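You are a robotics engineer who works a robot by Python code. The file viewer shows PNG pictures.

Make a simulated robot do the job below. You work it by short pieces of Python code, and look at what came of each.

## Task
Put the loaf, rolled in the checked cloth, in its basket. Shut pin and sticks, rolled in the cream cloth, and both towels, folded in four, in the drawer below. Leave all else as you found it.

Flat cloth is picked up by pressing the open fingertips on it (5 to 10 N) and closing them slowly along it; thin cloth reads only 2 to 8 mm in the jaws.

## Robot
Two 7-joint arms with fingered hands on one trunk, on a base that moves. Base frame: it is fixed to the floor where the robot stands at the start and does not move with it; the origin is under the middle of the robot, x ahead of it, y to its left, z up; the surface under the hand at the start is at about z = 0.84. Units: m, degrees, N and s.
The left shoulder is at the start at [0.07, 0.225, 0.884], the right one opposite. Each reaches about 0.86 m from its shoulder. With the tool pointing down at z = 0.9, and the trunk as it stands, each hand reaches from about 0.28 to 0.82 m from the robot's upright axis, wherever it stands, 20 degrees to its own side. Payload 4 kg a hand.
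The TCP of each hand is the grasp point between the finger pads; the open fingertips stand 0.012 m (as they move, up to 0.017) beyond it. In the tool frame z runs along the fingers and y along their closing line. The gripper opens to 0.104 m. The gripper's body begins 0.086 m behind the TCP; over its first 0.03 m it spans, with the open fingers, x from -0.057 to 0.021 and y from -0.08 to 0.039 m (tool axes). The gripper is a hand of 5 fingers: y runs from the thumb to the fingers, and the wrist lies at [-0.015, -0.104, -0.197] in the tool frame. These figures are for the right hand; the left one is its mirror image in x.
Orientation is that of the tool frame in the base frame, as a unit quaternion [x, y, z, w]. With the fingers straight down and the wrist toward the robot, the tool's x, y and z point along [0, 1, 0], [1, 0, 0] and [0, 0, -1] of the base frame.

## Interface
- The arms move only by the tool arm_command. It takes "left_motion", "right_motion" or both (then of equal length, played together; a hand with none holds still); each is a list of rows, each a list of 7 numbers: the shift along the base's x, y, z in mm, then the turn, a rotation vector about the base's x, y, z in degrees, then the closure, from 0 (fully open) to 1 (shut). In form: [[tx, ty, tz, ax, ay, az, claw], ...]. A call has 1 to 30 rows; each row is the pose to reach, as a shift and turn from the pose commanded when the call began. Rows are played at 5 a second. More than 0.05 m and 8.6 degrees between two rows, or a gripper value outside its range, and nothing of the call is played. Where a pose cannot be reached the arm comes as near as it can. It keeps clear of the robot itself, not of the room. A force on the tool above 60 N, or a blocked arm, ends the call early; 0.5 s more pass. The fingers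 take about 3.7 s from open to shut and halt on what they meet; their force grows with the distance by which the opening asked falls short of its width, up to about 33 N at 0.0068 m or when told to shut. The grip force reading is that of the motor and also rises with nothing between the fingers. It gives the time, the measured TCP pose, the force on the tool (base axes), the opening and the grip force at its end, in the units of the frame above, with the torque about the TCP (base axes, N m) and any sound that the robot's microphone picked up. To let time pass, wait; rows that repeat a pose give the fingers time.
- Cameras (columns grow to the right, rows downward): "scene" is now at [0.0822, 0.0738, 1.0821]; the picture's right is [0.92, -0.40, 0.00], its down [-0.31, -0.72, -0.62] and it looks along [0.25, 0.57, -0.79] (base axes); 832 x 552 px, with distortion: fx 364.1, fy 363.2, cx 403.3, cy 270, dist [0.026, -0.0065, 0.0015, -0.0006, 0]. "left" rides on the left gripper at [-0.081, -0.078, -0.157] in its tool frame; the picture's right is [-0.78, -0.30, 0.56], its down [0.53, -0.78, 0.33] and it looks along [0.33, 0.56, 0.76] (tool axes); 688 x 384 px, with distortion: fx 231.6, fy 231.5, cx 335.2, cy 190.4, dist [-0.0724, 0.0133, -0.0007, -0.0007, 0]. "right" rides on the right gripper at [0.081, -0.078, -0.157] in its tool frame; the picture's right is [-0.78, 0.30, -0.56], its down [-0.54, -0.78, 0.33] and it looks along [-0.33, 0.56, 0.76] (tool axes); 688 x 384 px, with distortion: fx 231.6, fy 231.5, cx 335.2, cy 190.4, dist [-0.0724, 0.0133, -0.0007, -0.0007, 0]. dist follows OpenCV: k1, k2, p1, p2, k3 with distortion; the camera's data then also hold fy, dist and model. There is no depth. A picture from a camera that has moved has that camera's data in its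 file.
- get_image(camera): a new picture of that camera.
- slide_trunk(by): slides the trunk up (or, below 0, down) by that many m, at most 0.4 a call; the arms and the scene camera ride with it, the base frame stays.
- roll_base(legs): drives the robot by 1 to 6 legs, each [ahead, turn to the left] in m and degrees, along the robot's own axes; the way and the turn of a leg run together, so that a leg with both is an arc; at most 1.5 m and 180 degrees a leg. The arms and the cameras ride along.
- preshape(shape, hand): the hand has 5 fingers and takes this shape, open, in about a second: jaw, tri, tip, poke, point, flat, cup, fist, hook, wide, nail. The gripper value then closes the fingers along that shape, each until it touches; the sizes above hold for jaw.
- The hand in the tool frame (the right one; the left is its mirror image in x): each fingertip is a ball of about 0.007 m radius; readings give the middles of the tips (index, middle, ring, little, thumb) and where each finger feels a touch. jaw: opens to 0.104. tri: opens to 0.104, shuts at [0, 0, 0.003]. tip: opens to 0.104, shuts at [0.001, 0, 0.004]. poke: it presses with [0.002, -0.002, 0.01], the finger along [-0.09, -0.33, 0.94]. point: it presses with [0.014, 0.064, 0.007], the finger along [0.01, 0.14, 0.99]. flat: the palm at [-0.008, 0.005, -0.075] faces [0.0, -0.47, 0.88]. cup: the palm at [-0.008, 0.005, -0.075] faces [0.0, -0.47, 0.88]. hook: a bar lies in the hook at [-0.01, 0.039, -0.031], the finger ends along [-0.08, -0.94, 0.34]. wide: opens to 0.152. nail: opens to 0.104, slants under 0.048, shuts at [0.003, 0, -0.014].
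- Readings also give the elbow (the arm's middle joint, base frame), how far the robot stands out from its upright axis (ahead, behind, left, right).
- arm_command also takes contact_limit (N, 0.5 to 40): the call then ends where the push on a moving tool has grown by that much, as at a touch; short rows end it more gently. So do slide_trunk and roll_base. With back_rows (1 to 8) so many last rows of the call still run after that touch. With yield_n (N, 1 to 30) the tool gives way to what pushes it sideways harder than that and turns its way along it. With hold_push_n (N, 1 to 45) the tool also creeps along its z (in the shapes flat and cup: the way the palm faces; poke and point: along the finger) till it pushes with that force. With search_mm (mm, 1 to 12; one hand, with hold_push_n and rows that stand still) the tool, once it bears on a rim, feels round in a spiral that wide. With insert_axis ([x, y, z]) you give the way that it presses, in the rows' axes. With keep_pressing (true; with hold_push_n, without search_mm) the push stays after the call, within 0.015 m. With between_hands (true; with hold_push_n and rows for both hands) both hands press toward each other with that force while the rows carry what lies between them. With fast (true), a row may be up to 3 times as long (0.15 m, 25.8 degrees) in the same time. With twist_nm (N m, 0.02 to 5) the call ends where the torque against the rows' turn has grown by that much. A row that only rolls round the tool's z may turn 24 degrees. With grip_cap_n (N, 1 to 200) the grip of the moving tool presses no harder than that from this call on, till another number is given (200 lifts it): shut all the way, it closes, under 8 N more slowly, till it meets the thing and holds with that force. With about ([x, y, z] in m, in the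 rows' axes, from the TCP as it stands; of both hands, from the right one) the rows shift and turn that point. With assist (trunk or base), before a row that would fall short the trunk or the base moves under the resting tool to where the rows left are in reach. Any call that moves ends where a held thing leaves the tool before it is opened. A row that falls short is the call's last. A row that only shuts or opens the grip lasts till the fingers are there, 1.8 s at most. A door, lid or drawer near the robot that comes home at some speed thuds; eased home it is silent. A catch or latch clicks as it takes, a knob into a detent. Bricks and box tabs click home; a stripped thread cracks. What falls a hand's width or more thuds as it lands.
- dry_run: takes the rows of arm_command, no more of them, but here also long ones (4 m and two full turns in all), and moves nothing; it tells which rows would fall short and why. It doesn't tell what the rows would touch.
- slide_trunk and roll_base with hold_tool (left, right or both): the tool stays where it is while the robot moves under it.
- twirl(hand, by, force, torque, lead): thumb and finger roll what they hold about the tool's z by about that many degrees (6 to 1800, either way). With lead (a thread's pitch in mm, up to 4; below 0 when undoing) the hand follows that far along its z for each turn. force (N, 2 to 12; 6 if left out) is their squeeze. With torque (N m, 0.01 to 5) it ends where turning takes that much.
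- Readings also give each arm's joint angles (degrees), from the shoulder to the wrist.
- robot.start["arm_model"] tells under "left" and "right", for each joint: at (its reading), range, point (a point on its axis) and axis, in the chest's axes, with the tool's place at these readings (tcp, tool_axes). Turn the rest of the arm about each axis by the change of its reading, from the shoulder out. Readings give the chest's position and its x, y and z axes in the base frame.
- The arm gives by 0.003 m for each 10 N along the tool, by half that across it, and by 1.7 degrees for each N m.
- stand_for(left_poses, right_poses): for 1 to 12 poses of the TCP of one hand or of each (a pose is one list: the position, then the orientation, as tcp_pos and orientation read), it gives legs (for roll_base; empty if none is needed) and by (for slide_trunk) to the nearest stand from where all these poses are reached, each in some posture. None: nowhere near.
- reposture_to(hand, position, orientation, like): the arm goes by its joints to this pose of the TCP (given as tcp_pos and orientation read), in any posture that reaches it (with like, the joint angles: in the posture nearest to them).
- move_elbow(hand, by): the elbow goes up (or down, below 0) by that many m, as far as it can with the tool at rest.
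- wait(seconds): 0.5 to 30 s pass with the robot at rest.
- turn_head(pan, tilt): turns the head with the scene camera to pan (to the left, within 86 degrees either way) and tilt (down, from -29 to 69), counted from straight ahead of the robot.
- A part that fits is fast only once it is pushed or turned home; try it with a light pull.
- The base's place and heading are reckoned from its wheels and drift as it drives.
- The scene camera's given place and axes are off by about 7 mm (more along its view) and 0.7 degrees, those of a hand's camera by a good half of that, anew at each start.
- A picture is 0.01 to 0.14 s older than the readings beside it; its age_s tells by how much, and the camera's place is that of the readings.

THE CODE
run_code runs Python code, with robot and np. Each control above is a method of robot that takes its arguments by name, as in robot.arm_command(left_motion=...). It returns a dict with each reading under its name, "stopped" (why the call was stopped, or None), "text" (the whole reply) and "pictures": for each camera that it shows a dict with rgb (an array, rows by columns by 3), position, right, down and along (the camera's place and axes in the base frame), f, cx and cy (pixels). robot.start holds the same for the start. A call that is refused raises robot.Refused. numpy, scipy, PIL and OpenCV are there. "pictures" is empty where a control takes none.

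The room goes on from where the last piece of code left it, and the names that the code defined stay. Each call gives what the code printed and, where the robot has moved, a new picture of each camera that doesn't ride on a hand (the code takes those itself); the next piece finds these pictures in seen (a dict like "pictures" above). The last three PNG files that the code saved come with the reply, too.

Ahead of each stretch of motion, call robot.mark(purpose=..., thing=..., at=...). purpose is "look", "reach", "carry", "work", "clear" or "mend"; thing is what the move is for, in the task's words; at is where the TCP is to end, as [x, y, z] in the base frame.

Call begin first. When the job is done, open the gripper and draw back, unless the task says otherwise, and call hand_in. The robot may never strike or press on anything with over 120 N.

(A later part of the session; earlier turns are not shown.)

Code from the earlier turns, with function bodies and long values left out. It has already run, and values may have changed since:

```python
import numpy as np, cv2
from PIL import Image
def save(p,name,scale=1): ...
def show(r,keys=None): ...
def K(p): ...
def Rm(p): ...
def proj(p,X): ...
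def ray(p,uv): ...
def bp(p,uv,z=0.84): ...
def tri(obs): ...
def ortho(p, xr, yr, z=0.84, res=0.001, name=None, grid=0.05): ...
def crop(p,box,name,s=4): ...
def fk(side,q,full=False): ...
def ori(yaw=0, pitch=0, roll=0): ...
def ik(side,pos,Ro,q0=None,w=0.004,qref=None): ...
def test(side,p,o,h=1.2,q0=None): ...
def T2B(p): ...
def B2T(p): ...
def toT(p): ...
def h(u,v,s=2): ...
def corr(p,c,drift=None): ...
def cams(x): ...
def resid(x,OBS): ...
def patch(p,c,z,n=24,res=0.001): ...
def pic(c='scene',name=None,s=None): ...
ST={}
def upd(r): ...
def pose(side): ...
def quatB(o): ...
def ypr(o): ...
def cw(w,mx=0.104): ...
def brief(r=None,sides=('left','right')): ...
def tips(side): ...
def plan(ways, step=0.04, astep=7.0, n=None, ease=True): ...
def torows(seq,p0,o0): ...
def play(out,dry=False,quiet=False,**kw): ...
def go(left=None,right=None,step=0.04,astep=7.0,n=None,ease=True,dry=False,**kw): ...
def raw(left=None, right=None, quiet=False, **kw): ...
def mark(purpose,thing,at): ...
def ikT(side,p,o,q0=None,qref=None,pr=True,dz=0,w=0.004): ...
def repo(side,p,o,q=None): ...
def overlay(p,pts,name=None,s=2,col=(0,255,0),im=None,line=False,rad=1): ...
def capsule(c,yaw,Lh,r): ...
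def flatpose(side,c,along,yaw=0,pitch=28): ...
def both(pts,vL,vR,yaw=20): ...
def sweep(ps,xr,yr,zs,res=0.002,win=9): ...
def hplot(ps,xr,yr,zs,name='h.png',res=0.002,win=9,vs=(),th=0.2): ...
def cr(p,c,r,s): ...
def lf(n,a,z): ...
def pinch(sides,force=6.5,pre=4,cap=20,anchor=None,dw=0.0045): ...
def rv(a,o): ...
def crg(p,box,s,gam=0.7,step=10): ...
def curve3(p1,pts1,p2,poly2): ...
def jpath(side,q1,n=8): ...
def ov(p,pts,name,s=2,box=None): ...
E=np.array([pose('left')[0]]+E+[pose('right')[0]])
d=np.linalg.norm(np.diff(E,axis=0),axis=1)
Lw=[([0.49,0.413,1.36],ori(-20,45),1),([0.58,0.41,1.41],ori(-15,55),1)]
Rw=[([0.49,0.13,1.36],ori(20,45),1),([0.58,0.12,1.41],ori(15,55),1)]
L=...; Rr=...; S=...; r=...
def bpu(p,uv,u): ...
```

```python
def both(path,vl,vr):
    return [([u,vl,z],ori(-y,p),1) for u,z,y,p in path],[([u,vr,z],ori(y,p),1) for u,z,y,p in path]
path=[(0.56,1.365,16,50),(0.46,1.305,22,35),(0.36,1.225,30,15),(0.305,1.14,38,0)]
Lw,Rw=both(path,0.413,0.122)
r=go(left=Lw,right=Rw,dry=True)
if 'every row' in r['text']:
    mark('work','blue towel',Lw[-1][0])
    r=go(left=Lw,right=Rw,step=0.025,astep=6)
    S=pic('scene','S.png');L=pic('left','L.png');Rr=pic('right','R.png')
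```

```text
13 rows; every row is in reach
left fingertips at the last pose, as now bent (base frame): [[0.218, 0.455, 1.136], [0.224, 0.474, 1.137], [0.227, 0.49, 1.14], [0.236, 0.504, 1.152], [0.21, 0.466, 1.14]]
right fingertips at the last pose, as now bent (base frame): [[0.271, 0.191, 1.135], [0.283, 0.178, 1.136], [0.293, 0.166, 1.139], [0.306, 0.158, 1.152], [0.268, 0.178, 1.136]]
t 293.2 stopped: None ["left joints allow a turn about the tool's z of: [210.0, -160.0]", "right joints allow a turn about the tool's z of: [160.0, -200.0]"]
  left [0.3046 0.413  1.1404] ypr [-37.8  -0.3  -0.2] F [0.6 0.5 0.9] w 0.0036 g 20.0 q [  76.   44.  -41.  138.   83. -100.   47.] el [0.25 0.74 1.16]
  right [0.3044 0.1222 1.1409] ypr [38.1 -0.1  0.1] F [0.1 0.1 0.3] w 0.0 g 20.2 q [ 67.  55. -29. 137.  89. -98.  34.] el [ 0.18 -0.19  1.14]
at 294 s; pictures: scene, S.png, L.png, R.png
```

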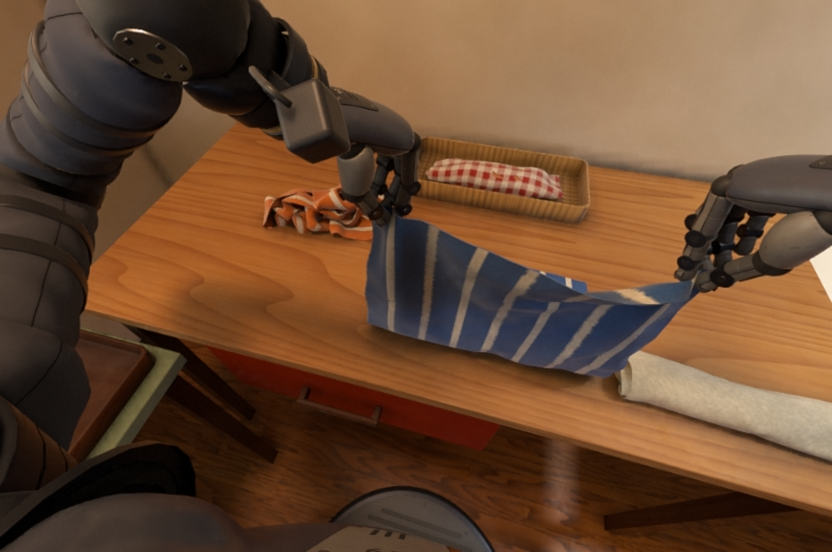

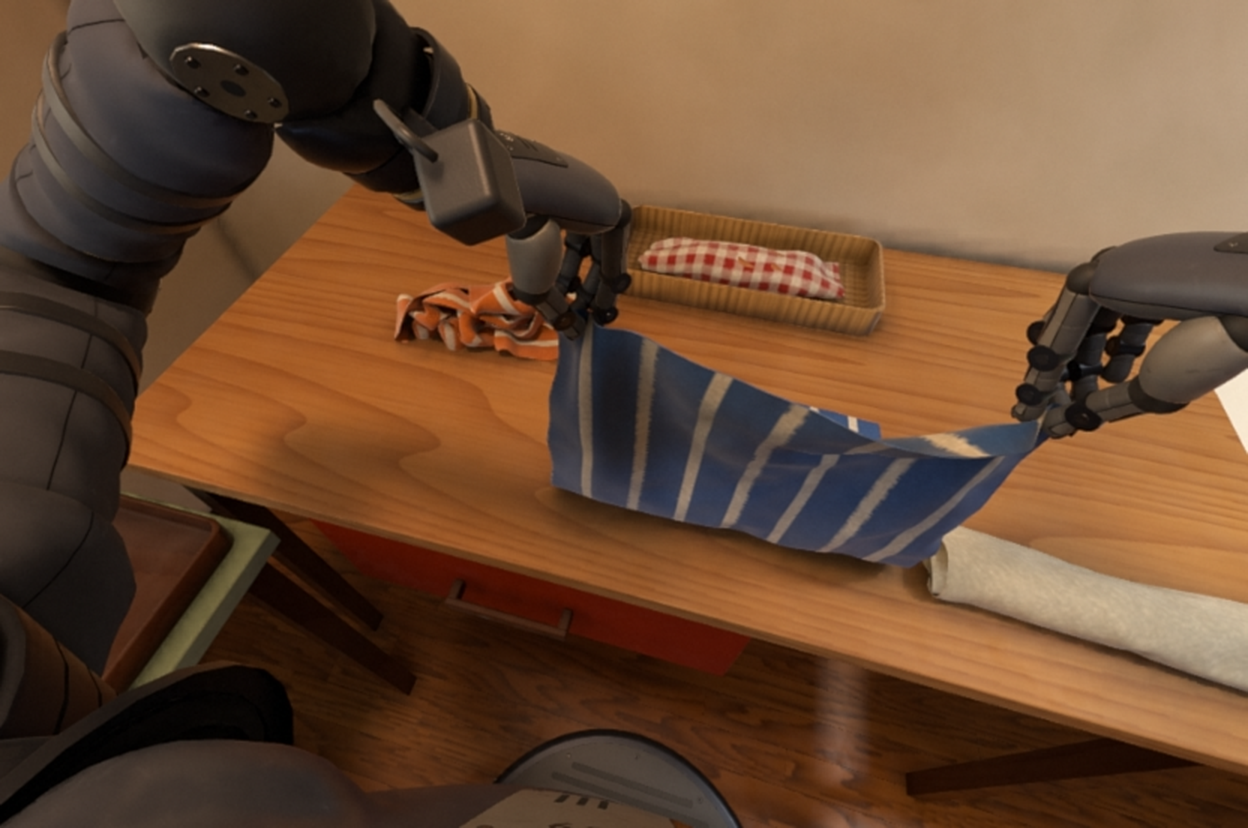

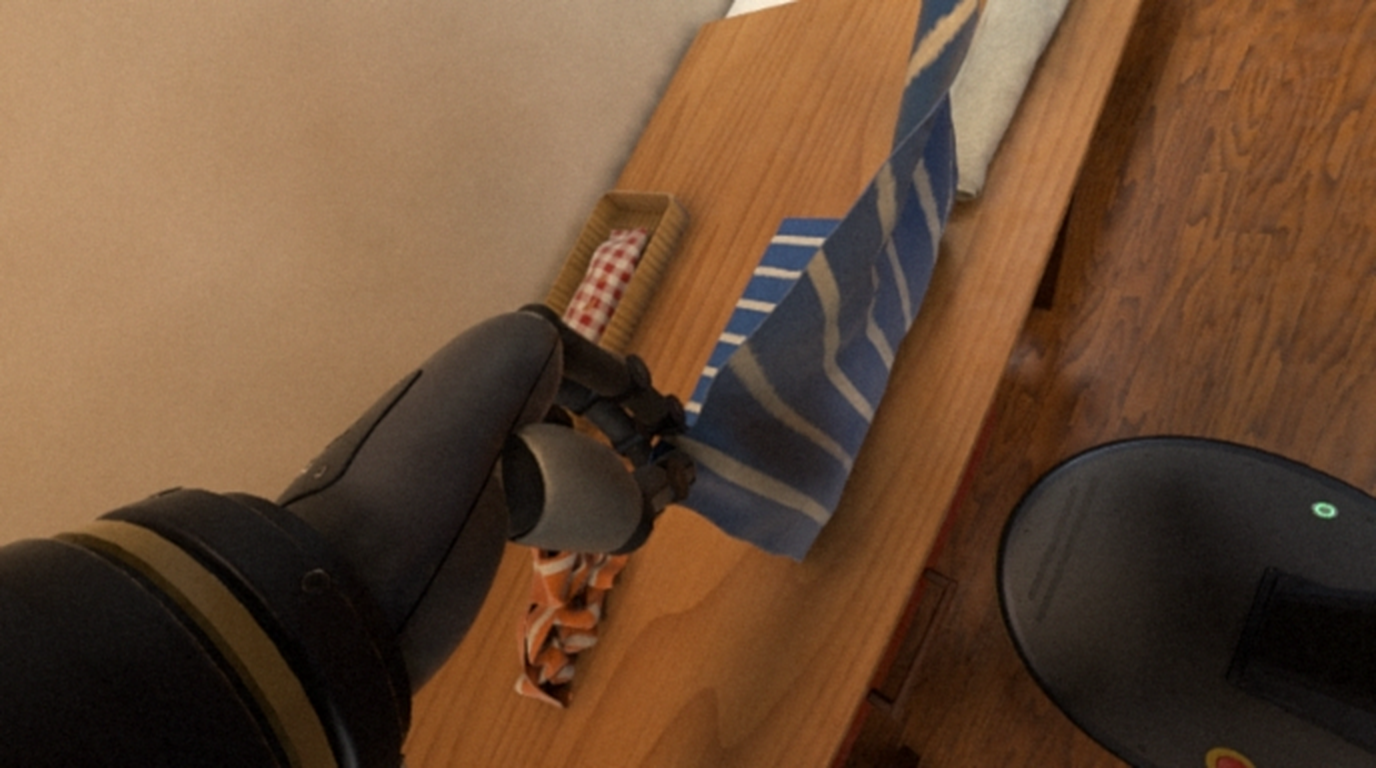

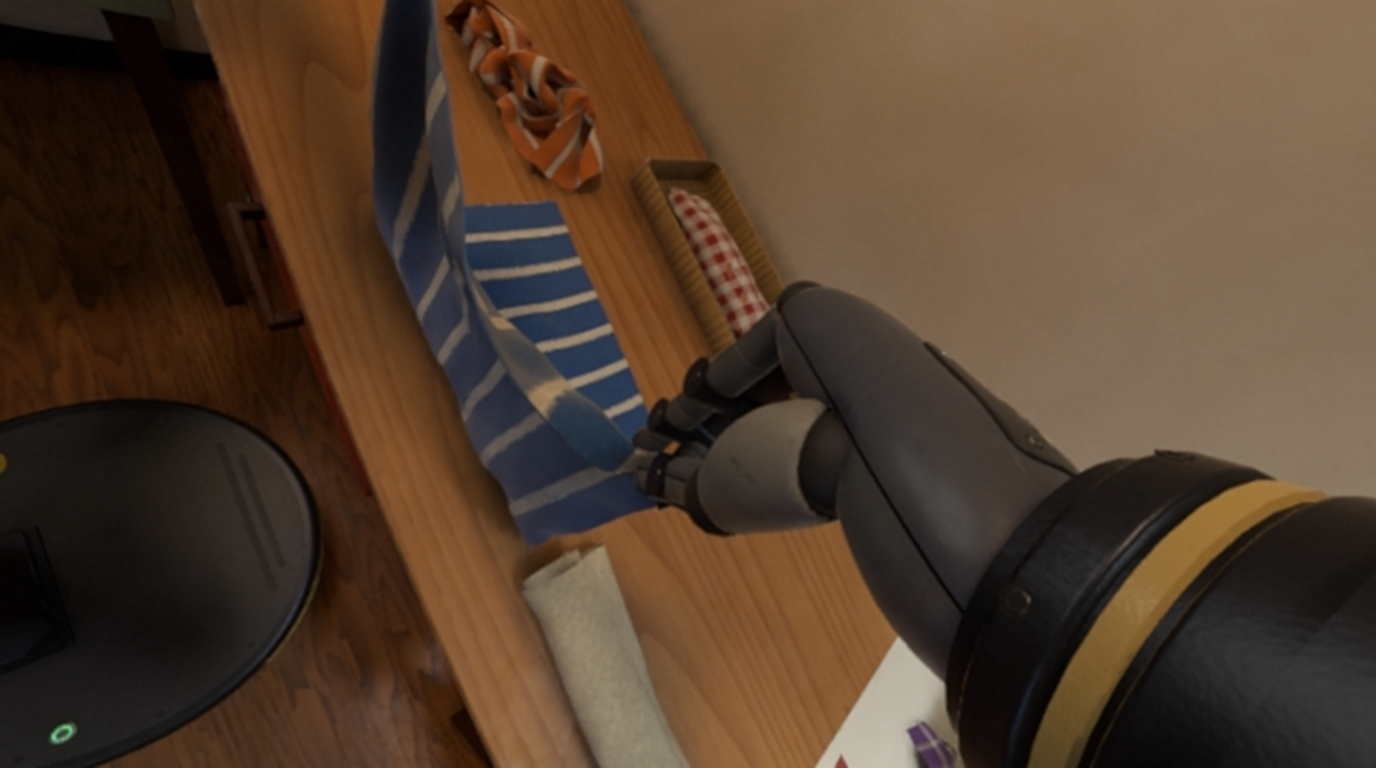

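```python
print('far-left',bp(Rr,[h(555,203)]),'far-right',bp(L,[h(783,219)]),bp(S,[h(878,424,1.5)]))
print(bp(Rr,[h(568,230),h(581,262),h(597,295),h(612,329),h(628,365),h(642,400)]))
print(bp(L,[h(773,239),h(756,271),h(738,304),h(721,338),h(703,371),h(687,407)]))
Image.fromarray(np.hstack([crg(S,(340,160,440,260),8,0.55),crg(S,(620,220,720,320),8,0.55)])).save('a.png')
Image.fromarray(np.hstack([crg(L,(290,180,390,280),8,0.5),crg(Rr,(250,170,350,270),8,0.5)])).save('b.png')
```

```text
far-left [[0.537  0.4565 0.84  ]] far-right [[0.5254 0.1006 0.84  ]] [[0.5233 0.0988 0.84  ]]
[[0.5372 0.4153 0.84  ]
 [0.534  0.368  0.84  ]
 [0.5344 0.3199 0.84  ]
 [0.5327 0.2718 0.84  ]
 [0.531  0.222  0.84  ]
 [0.5272 0.1752 0.84  ]]
[[0.5263 0.1307 0.84  ]
 [0.529  0.1784 0.84  ]
 [0.5324 0.2269 0.84  ]
 [0.5336 0.2756 0.84  ]
 [0.5369 0.3229 0.84  ]
 [0.5352 0.3722 0.84  ]]
at 294 s; pictures: a.png, b.png
```

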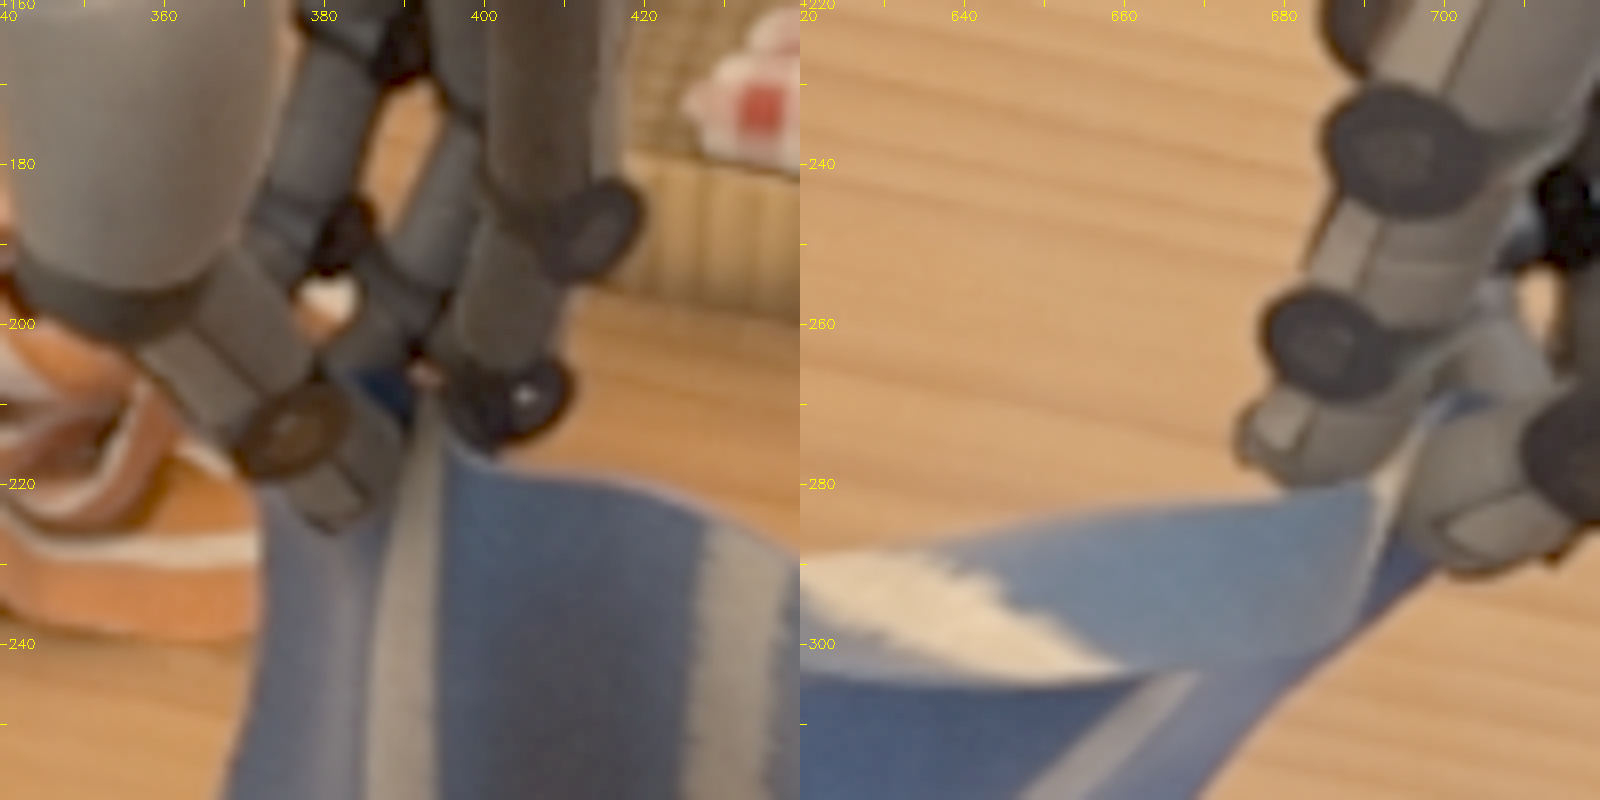

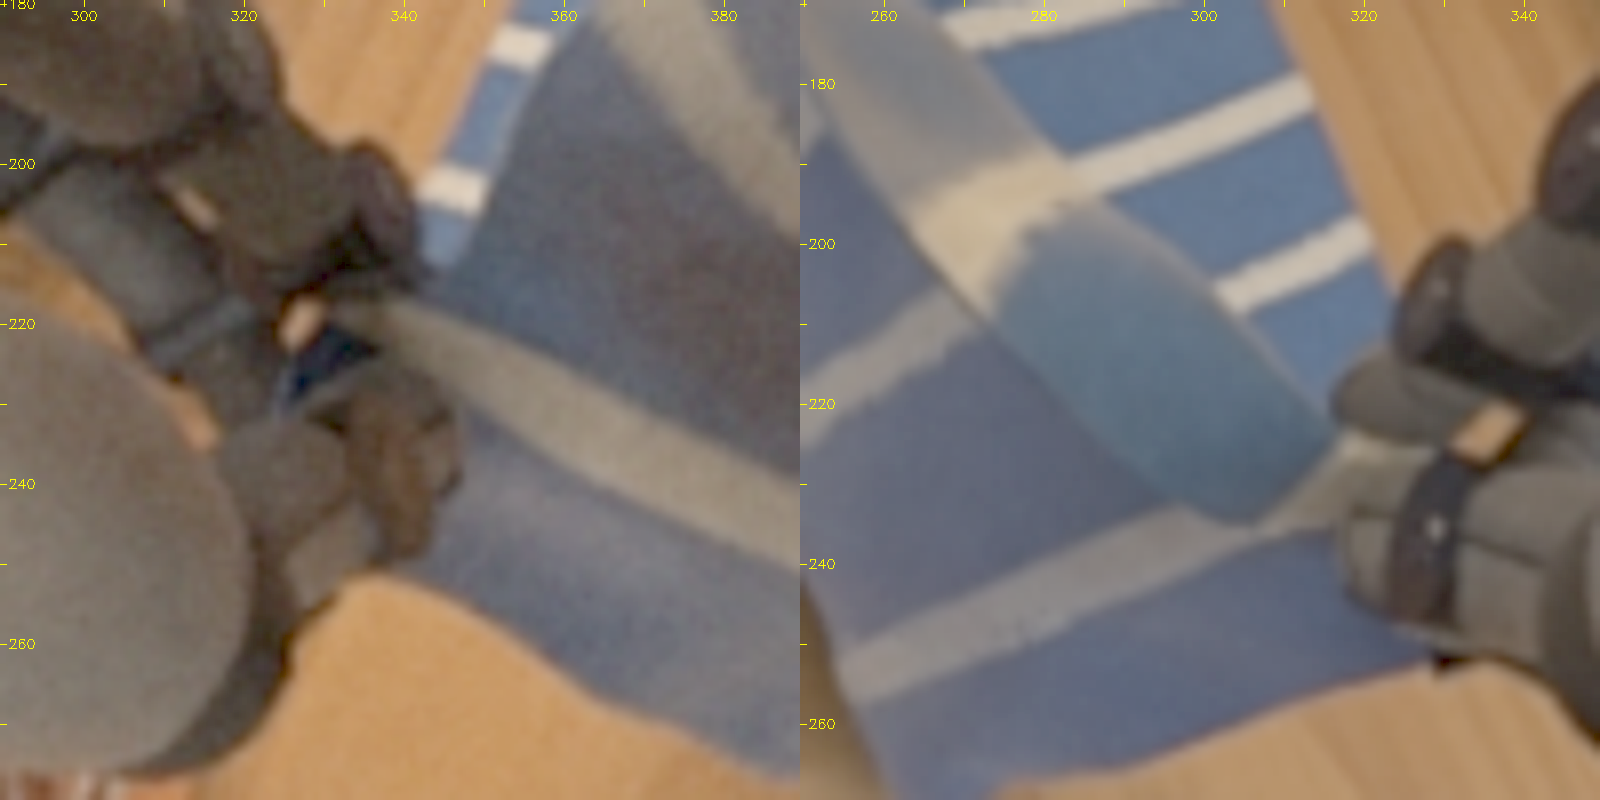

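```python
path=[(0.292,1.092,38,0),(0.36,1.04,34,-3),(0.44,0.965,28,-8),(0.50,0.897,24,-13),(0.514,0.876,22,-15)]
Lw,Rw=both(path,0.420,0.126)
for i,d in enumerate([0.004,0.012,0.018,0.021,0.022]): Rw[i][0][0]-=d
r=go(left=Lw,right=Rw,dry=True)
if 'every row' in r['text']:
    mark('work','blue towel',Lw[-1][0])
    r=go(left=Lw,right=Rw,step=0.022,astep=6)
    S=pic('scene');L=pic('left','L.png');Rr=pic('right','R.png');ortho(S,(0.22,0.62),(0.02,0.55),0.843,0.0005,'o.png')
```

```text
12 rows; every row is in reach
left fingertips at the last pose, as now bent (base frame): [[0.424, 0.508, 0.868], [0.424, 0.527, 0.871], [0.424, 0.544, 0.875], [0.431, 0.559, 0.886], [0.415, 0.516, 0.876]]
right fingertips at the last pose, as now bent (base frame): [[0.455, 0.234, 0.869], [0.463, 0.218, 0.871], [0.47, 0.203, 0.874], [0.483, 0.194, 0.886], [0.45, 0.222, 0.874]]
t 298.6 stopped: None ["left joints allow a turn about the tool's z of: [90.0, -130.0]", "right joints allow a turn about the tool's z of: [150.0, -110.0]"]
  left [0.5135 0.4202 0.8762] ypr [-22.1 -14.8   0.1] F [-1.1  1.6 -0.6] w 0.0036 g 19.8 q [ 57.  30. -61.  88.  51. -79.  27.] el [0.26 0.67 1.05]
  right [0.4925 0.1257 0.8759] ypr [ 22.  -14.8  -0.3] F [-0.5 -0.3 -1.3] w 0.0 g 20.0 q [ 51.  35. -53.  94.  50. -82.  21.] el [ 0.22 -0.1   1.04]
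at 299 s; pictures: scene, L.png, R.png, o.png
```

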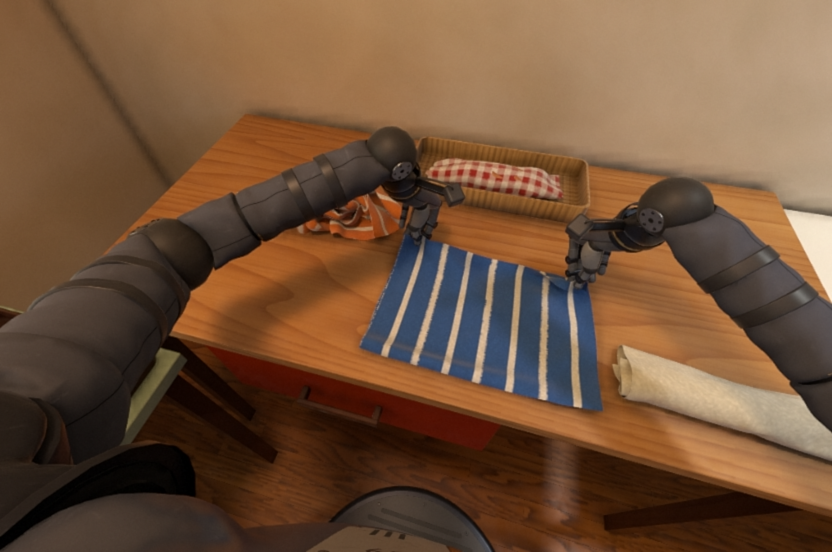

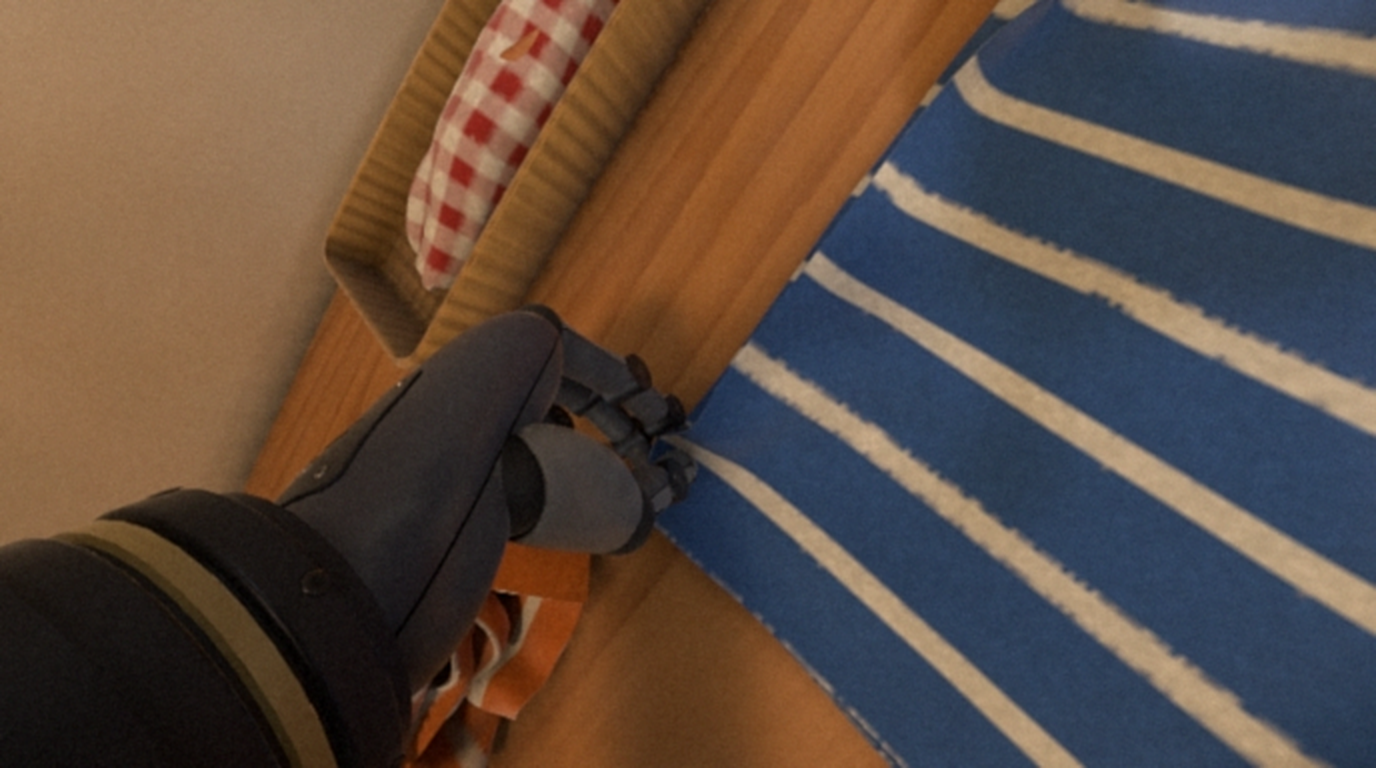

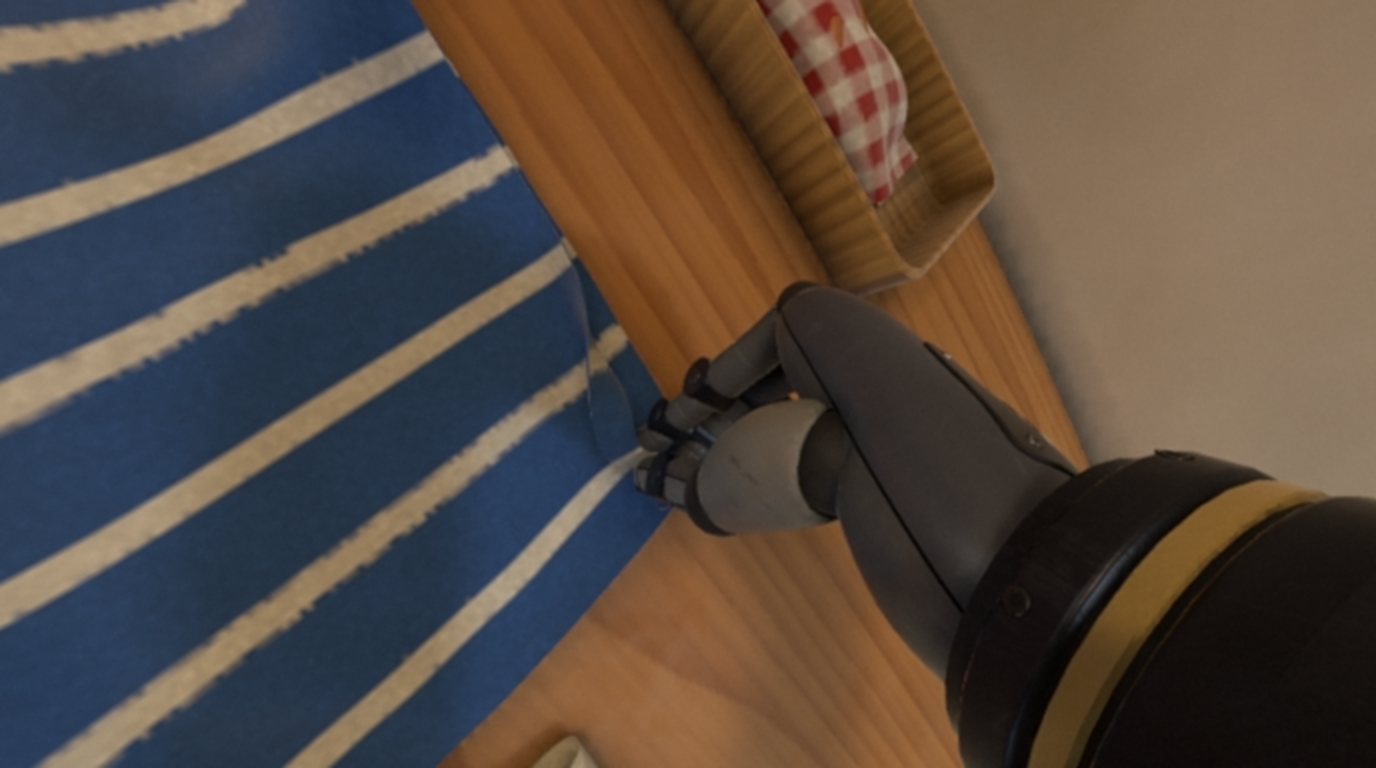

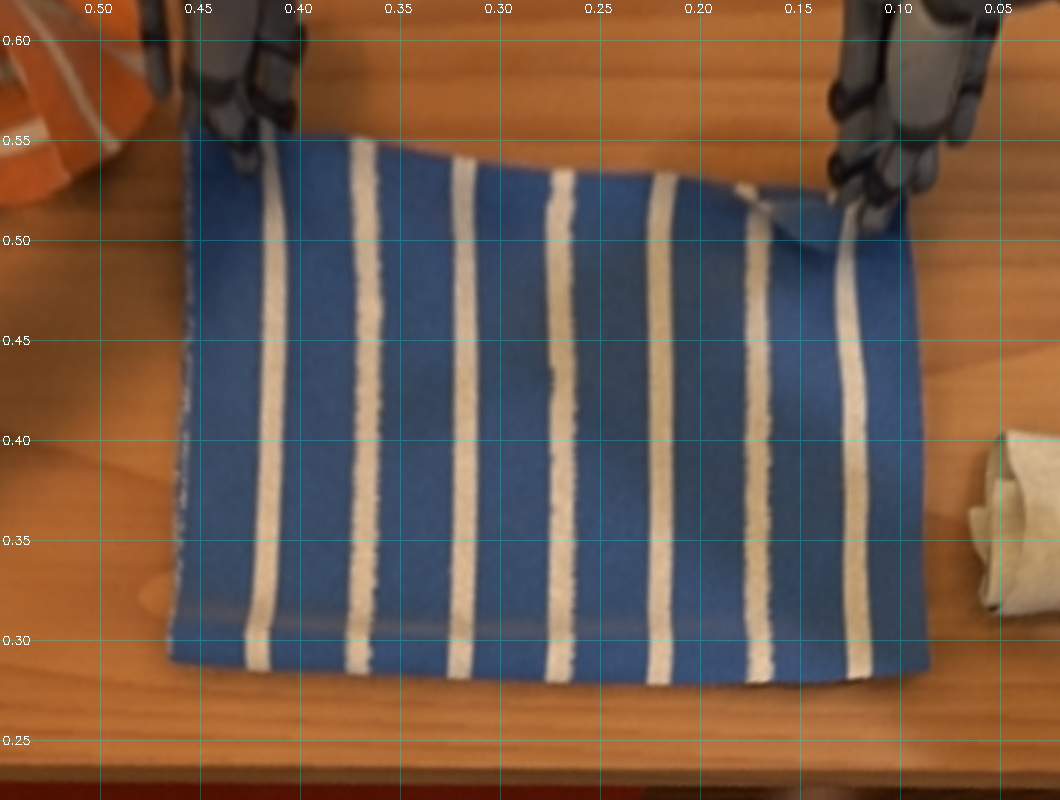

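```python
mark('clear','blue towel',[0.535,0.43,0.92])
r=raw(left=[[0.001,0,-0.002,cw(0.012)],[0.003,0,-0.002,cw(0.02)],[0.008,0,0.0,cw(0.027)],[0.016,0.002,0.008,cw(0.033)],[0.02,0.006,0.025,cw(0.04)],[0.016,0.012,0.045,cw(0.047)]],
      right=[[0.001,0,-0.002,cw(0.012)],[0.004,0,-0.002,cw(0.02)],[0.014,0,-0.002,cw(0.027)],[0.032,0,0.002,cw(0.033)],[0.045,0,0.015,cw(0.04)],[0.045,0.01,0.045,cw(0.047)]])
S=pic('scene');L=pic('left','L.png');Rr=pic('right','R.png');ortho(S,(0.22,0.62),(0.02,0.55),0.843,0.0005,'o.png');
```

```text
t 300.4 stopped: None ["left joints allow a turn about the tool's z of: [90.0, -130.0]", "right joints allow a turn about the tool's z of: [130.0, -80.0]"]
  left [0.5306 0.4319 0.9208] ypr [-22.1 -14.8   0.2] F [-1.6 -0.1 -1.5] w 0.0451 g 0.0 q [ 63.  30. -60.  86.  56. -83.  25.] el [0.27 0.68 1.08]
  right [0.5374 0.1358 0.9205] ypr [ 22.1 -14.9  -0.3] F [-0.8 -0.8 -0.8] w 0.0456 g 0.1 q [ 59.  30. -52.  84.  53. -85.  17.] el [ 0.25 -0.08  1.06]
at 300 s; pictures: scene, L.png, R.png, o.png
```

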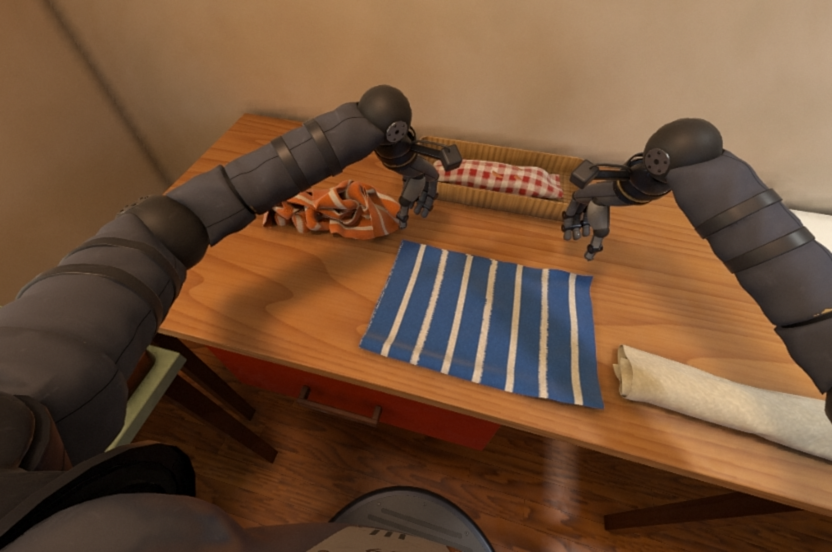

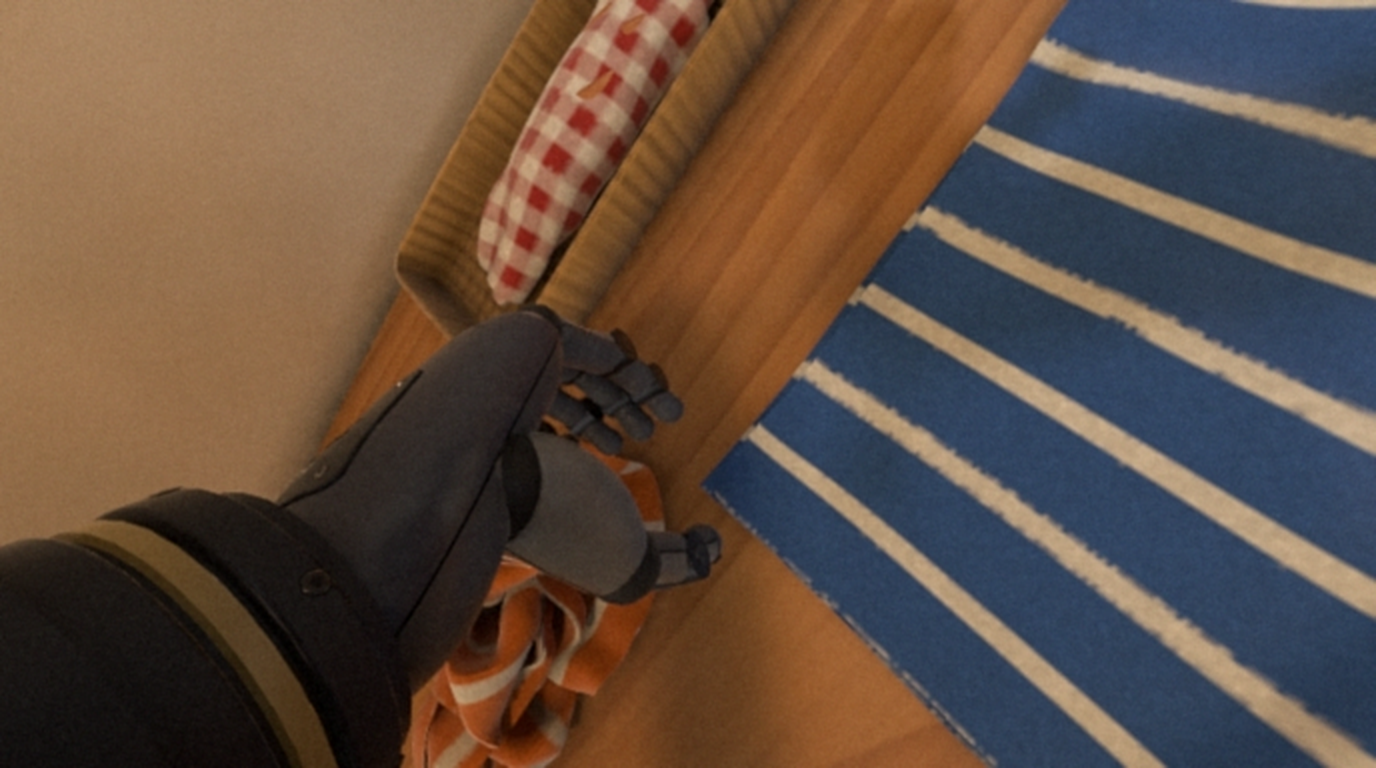

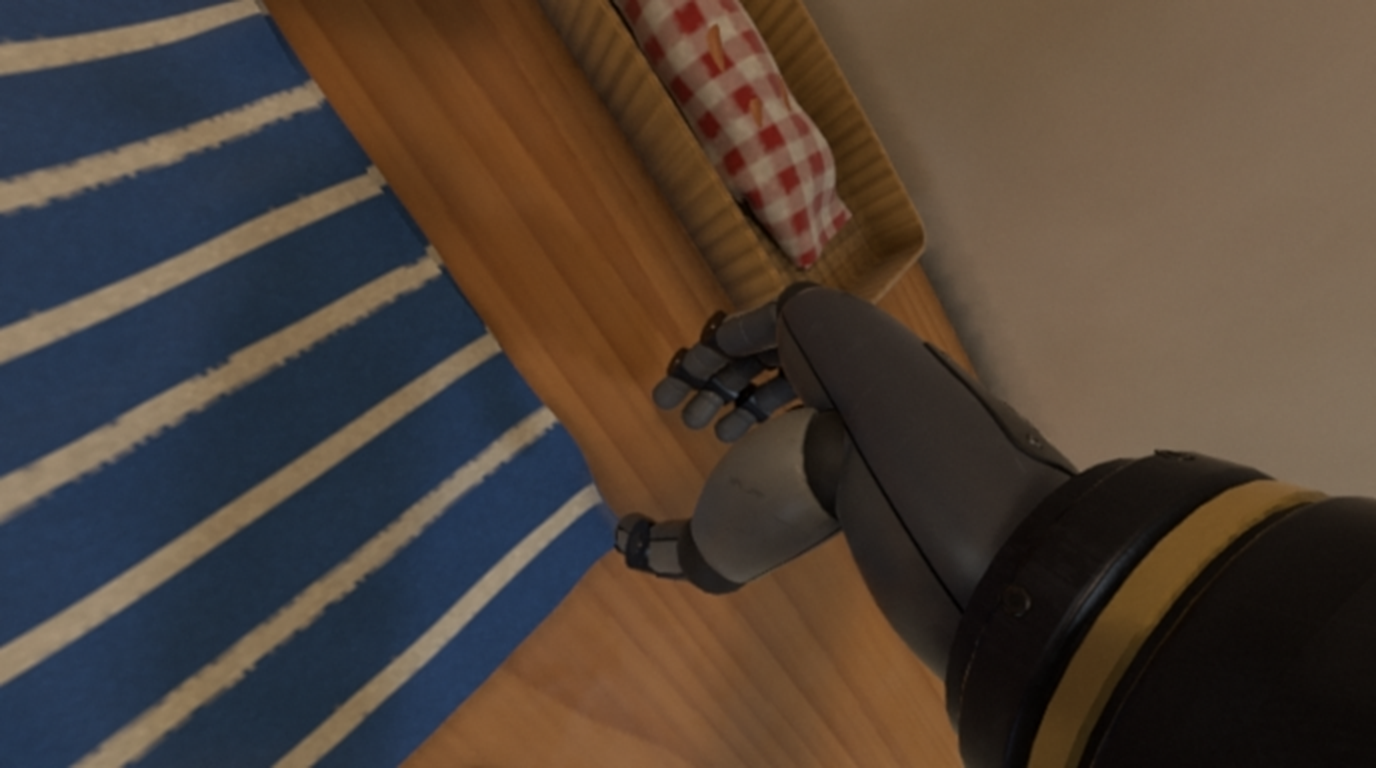

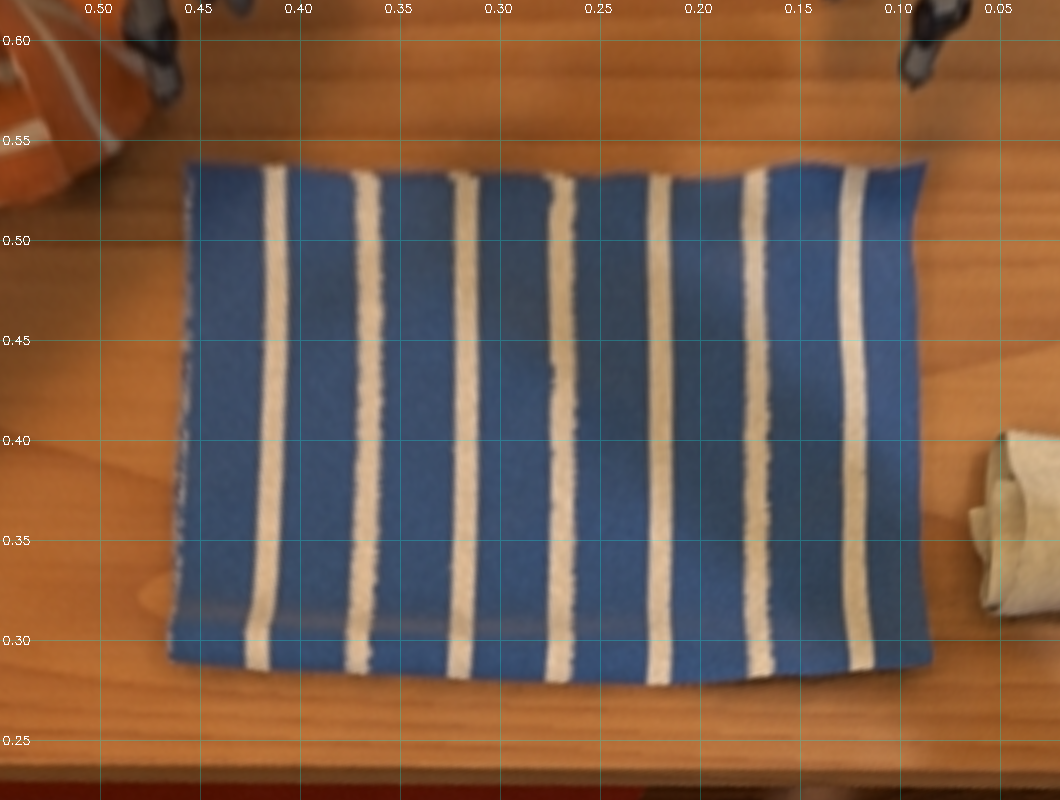

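```python
print(bp(L,[h(703,487),h(800,580),h(980,765)],0.842))
oF=ori(-80,0.7);oN=ori(0,0.7)
thF=np.array([0.512,0.4585,0]);PF=thF+oF[:,1]*0.032;PF[2]=0.856
PN=np.array([0.300,0.440,0.858])
Lw=[([0.52,0.432,0.915],ori(-45,-7),cw(0.048)),(PF+[0,0,0.04],ori(-75,0),cw(0.05)),(PF+[0,0,0.02],oF,cw(0.05))]
Rw=[([0.45,0.27,0.94],ori(14,-7),cw(0.042)),([0.32,0.42,0.915],ori(2,0),cw(0.038)),(PN+[0,0,0.025],oN,cw(0.038))]
r=go(left=Lw,right=Rw,dry=True)
if 'every row' in r['text']:
    mark('reach','blue towel',PF)
    r=go(left=Lw,right=Rw,step=0.035)
    S=pic('scene');L=pic('left');Rr=pic('right')
    def foot(side,z=0.843): return {side[0]+n:np.r_[t[:2],z] for n,t in zip('imrlt',tips(side))}
    ov(L,foot('left'),'L.png');ov(Rr,foot('right'),'R.png')
```

```text
[[0.5382 0.4575 0.842 ]
 [0.4659 0.4588 0.842 ]
 [0.3574 0.4655 0.842 ]]
13 rows; every row is in reach
left fingertips at the last pose, as now bent (base frame): [[0.422, 0.495, 0.872], [0.439, 0.501, 0.872], [0.453, 0.507, 0.876], [0.468, 0.511, 0.888], [0.405, 0.554, 0.873]]
right fingertips at the last pose, as now bent (base frame): [[0.231, 0.505, 0.879], [0.234, 0.488, 0.879], [0.238, 0.472, 0.883], [0.243, 0.459, 0.895], [0.172, 0.487, 0.879]]
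t 304.0 stopped: None ["left joints allow a turn about the tool's z of: [90.0, -220.0]", "right joints allow a turn about the tool's z of: [40.0, -200.0]"]
  left [0.5169 0.4274 0.876 ] ypr [-80.    0.9  -0.2] F [-0.8  1.3  1.5] w 0.049 g 0.1 q [ 55.  33. -54.  76.  87. -71. -50.] el [0.24 0.69 1.05]
  right [0.2997 0.4407 0.8833] ypr [-0.2  0.7  0.1] F [-0.4 -1.3  0. ] w 0.0382 g 0.1 q [  61.   -6.  -93.  106.   25. -109.  101.] el [0.28 0.13 1.04]
at 304 s; pictures: scene, L.png, R.png
```

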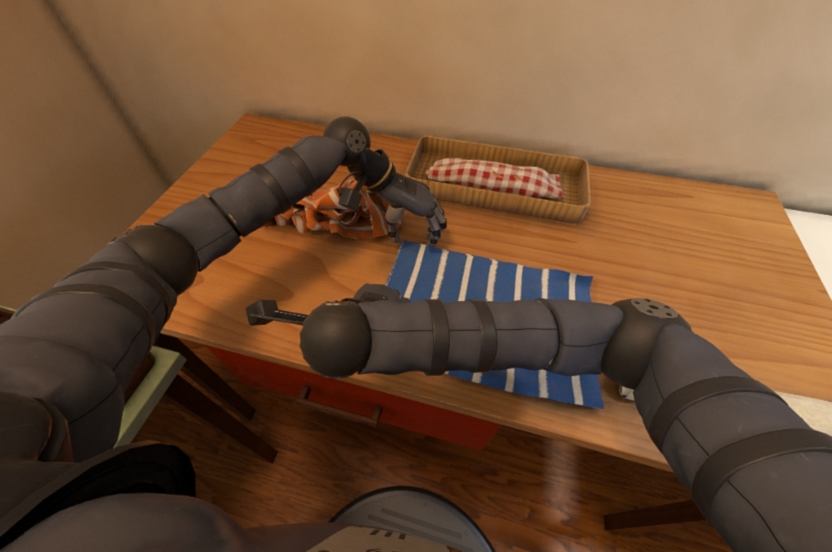

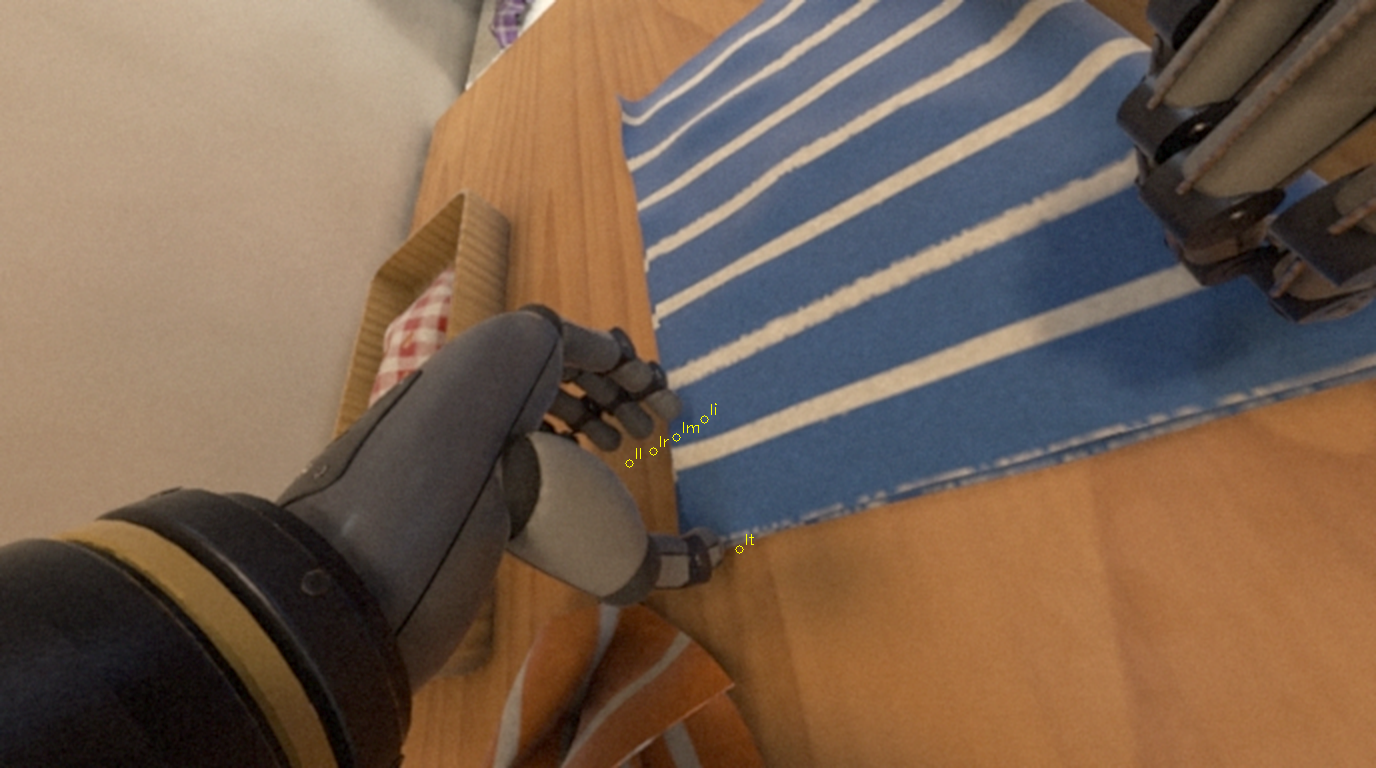

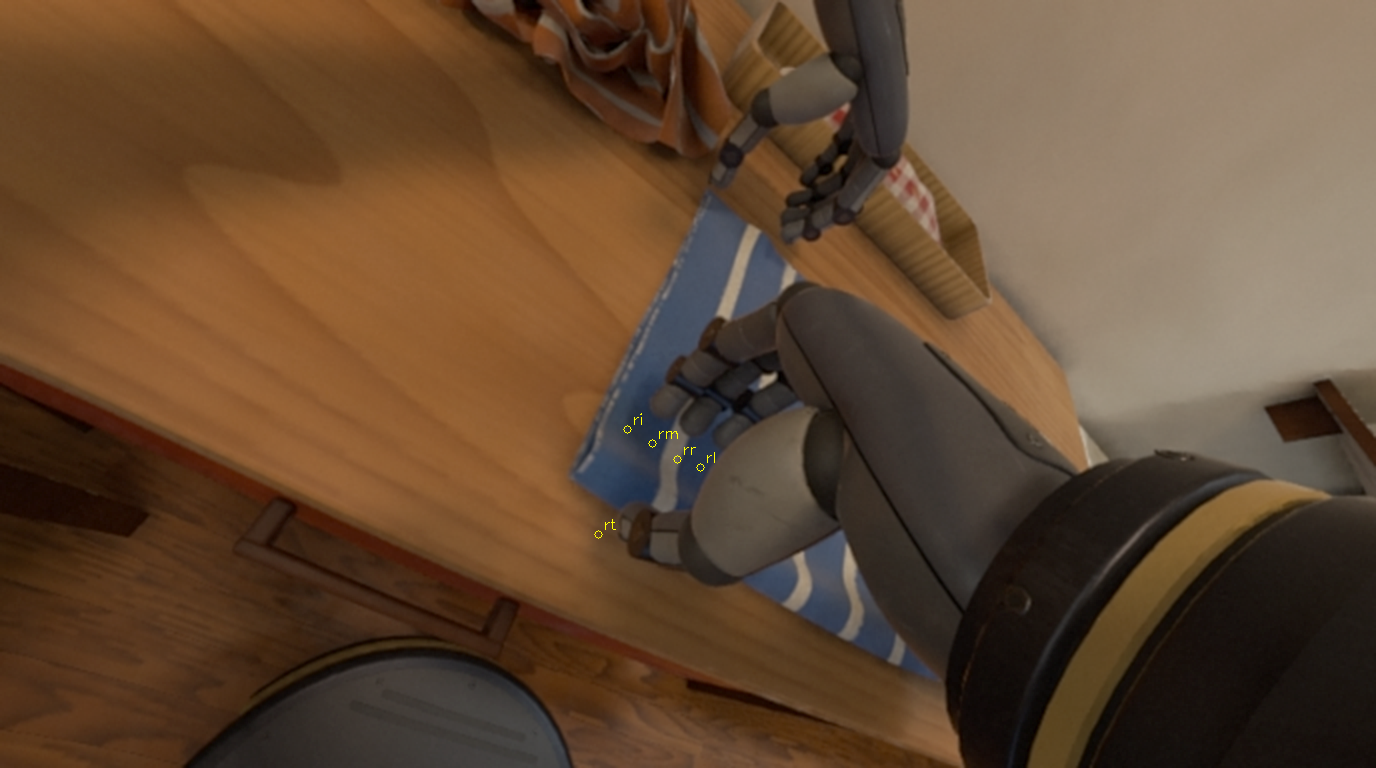

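```python
print(bp(Rr,[h(571,478),h(610,502),h(790,610)],0.844))
mark('reach','blue towel',[0.511,0.425,0.855])
r=go(left=[([0.511,0.4255,0.855],oF,cw(0.05))],right=[([0.311,0.440,0.855],oN,cw(0.043))],step=0.012)
r=pinch(['left','right'],anchor={'left':-1,'right':-1})
L=pic('left');Rr=pic('right')
Image.fromarray(np.hstack([crg(L,(280,160,430,310),6,0.6),crg(Rr,(250,150,400,300),6,0.6)])).save('a.png')
```

```text
[[0.2891 0.4629 0.844 ]
 [0.2877 0.4411 0.844 ]
 [0.2801 0.3178 0.844 ]]
t 305.3 stopped: None ["left joints allow a turn about the tool's z of: [110.0, -140.0]", "right joints allow a turn about the tool's z of: [40.0, -190.0]"]
  left [0.5107 0.4252 0.8554] ypr [-79.9   0.4  -0.2] F [0.3 1.6 1.3] w 0.049 g 0.0 q [ 53.  33. -55.  76.  86. -69. -51.] el [0.24 0.69 1.04]
  right [0.3112 0.4399 0.855 ] ypr [-0.1  0.7  0.1] F [0.4 0.7 0. ] w 0.042 g 0.1 q [  59.   -5.  -95.  102.   23. -104.  101.] el [0.28 0.12 1.03]
t 307.3 stopped: stopped in row 8 (left hand): the held thing left the tool; the commanded pose is now the measured one ["left joints allow a turn about the tool's z of: [90.0, -140.0]", "right joints allow a turn about the tool's z of: [40.0, -90.0]", 'stopped in row 8 (left hand): the held thing left the tool; the commanded pose is now the measured one']
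  left [0.5114 0.4205 0.8544] ypr [-79.9   0.8  -0. ] F [-0.1 -1.5  4.1] w 0.0432 g 0.1 q [ 53.  32. -55.  76.  86. -69. -51.] el [0.24 0.69 1.04]
  right [0.3144 0.4392 0.8525] ypr [-0.3  1.3  0.3] F [ 1.1 -0.1  1.8] w 0.0218 g 6.4 q [  59.   -5.  -95.  102.   22. -104.  101.] el [0.28 0.12 1.03]
at 308 s; pictures: scene, a.png
```

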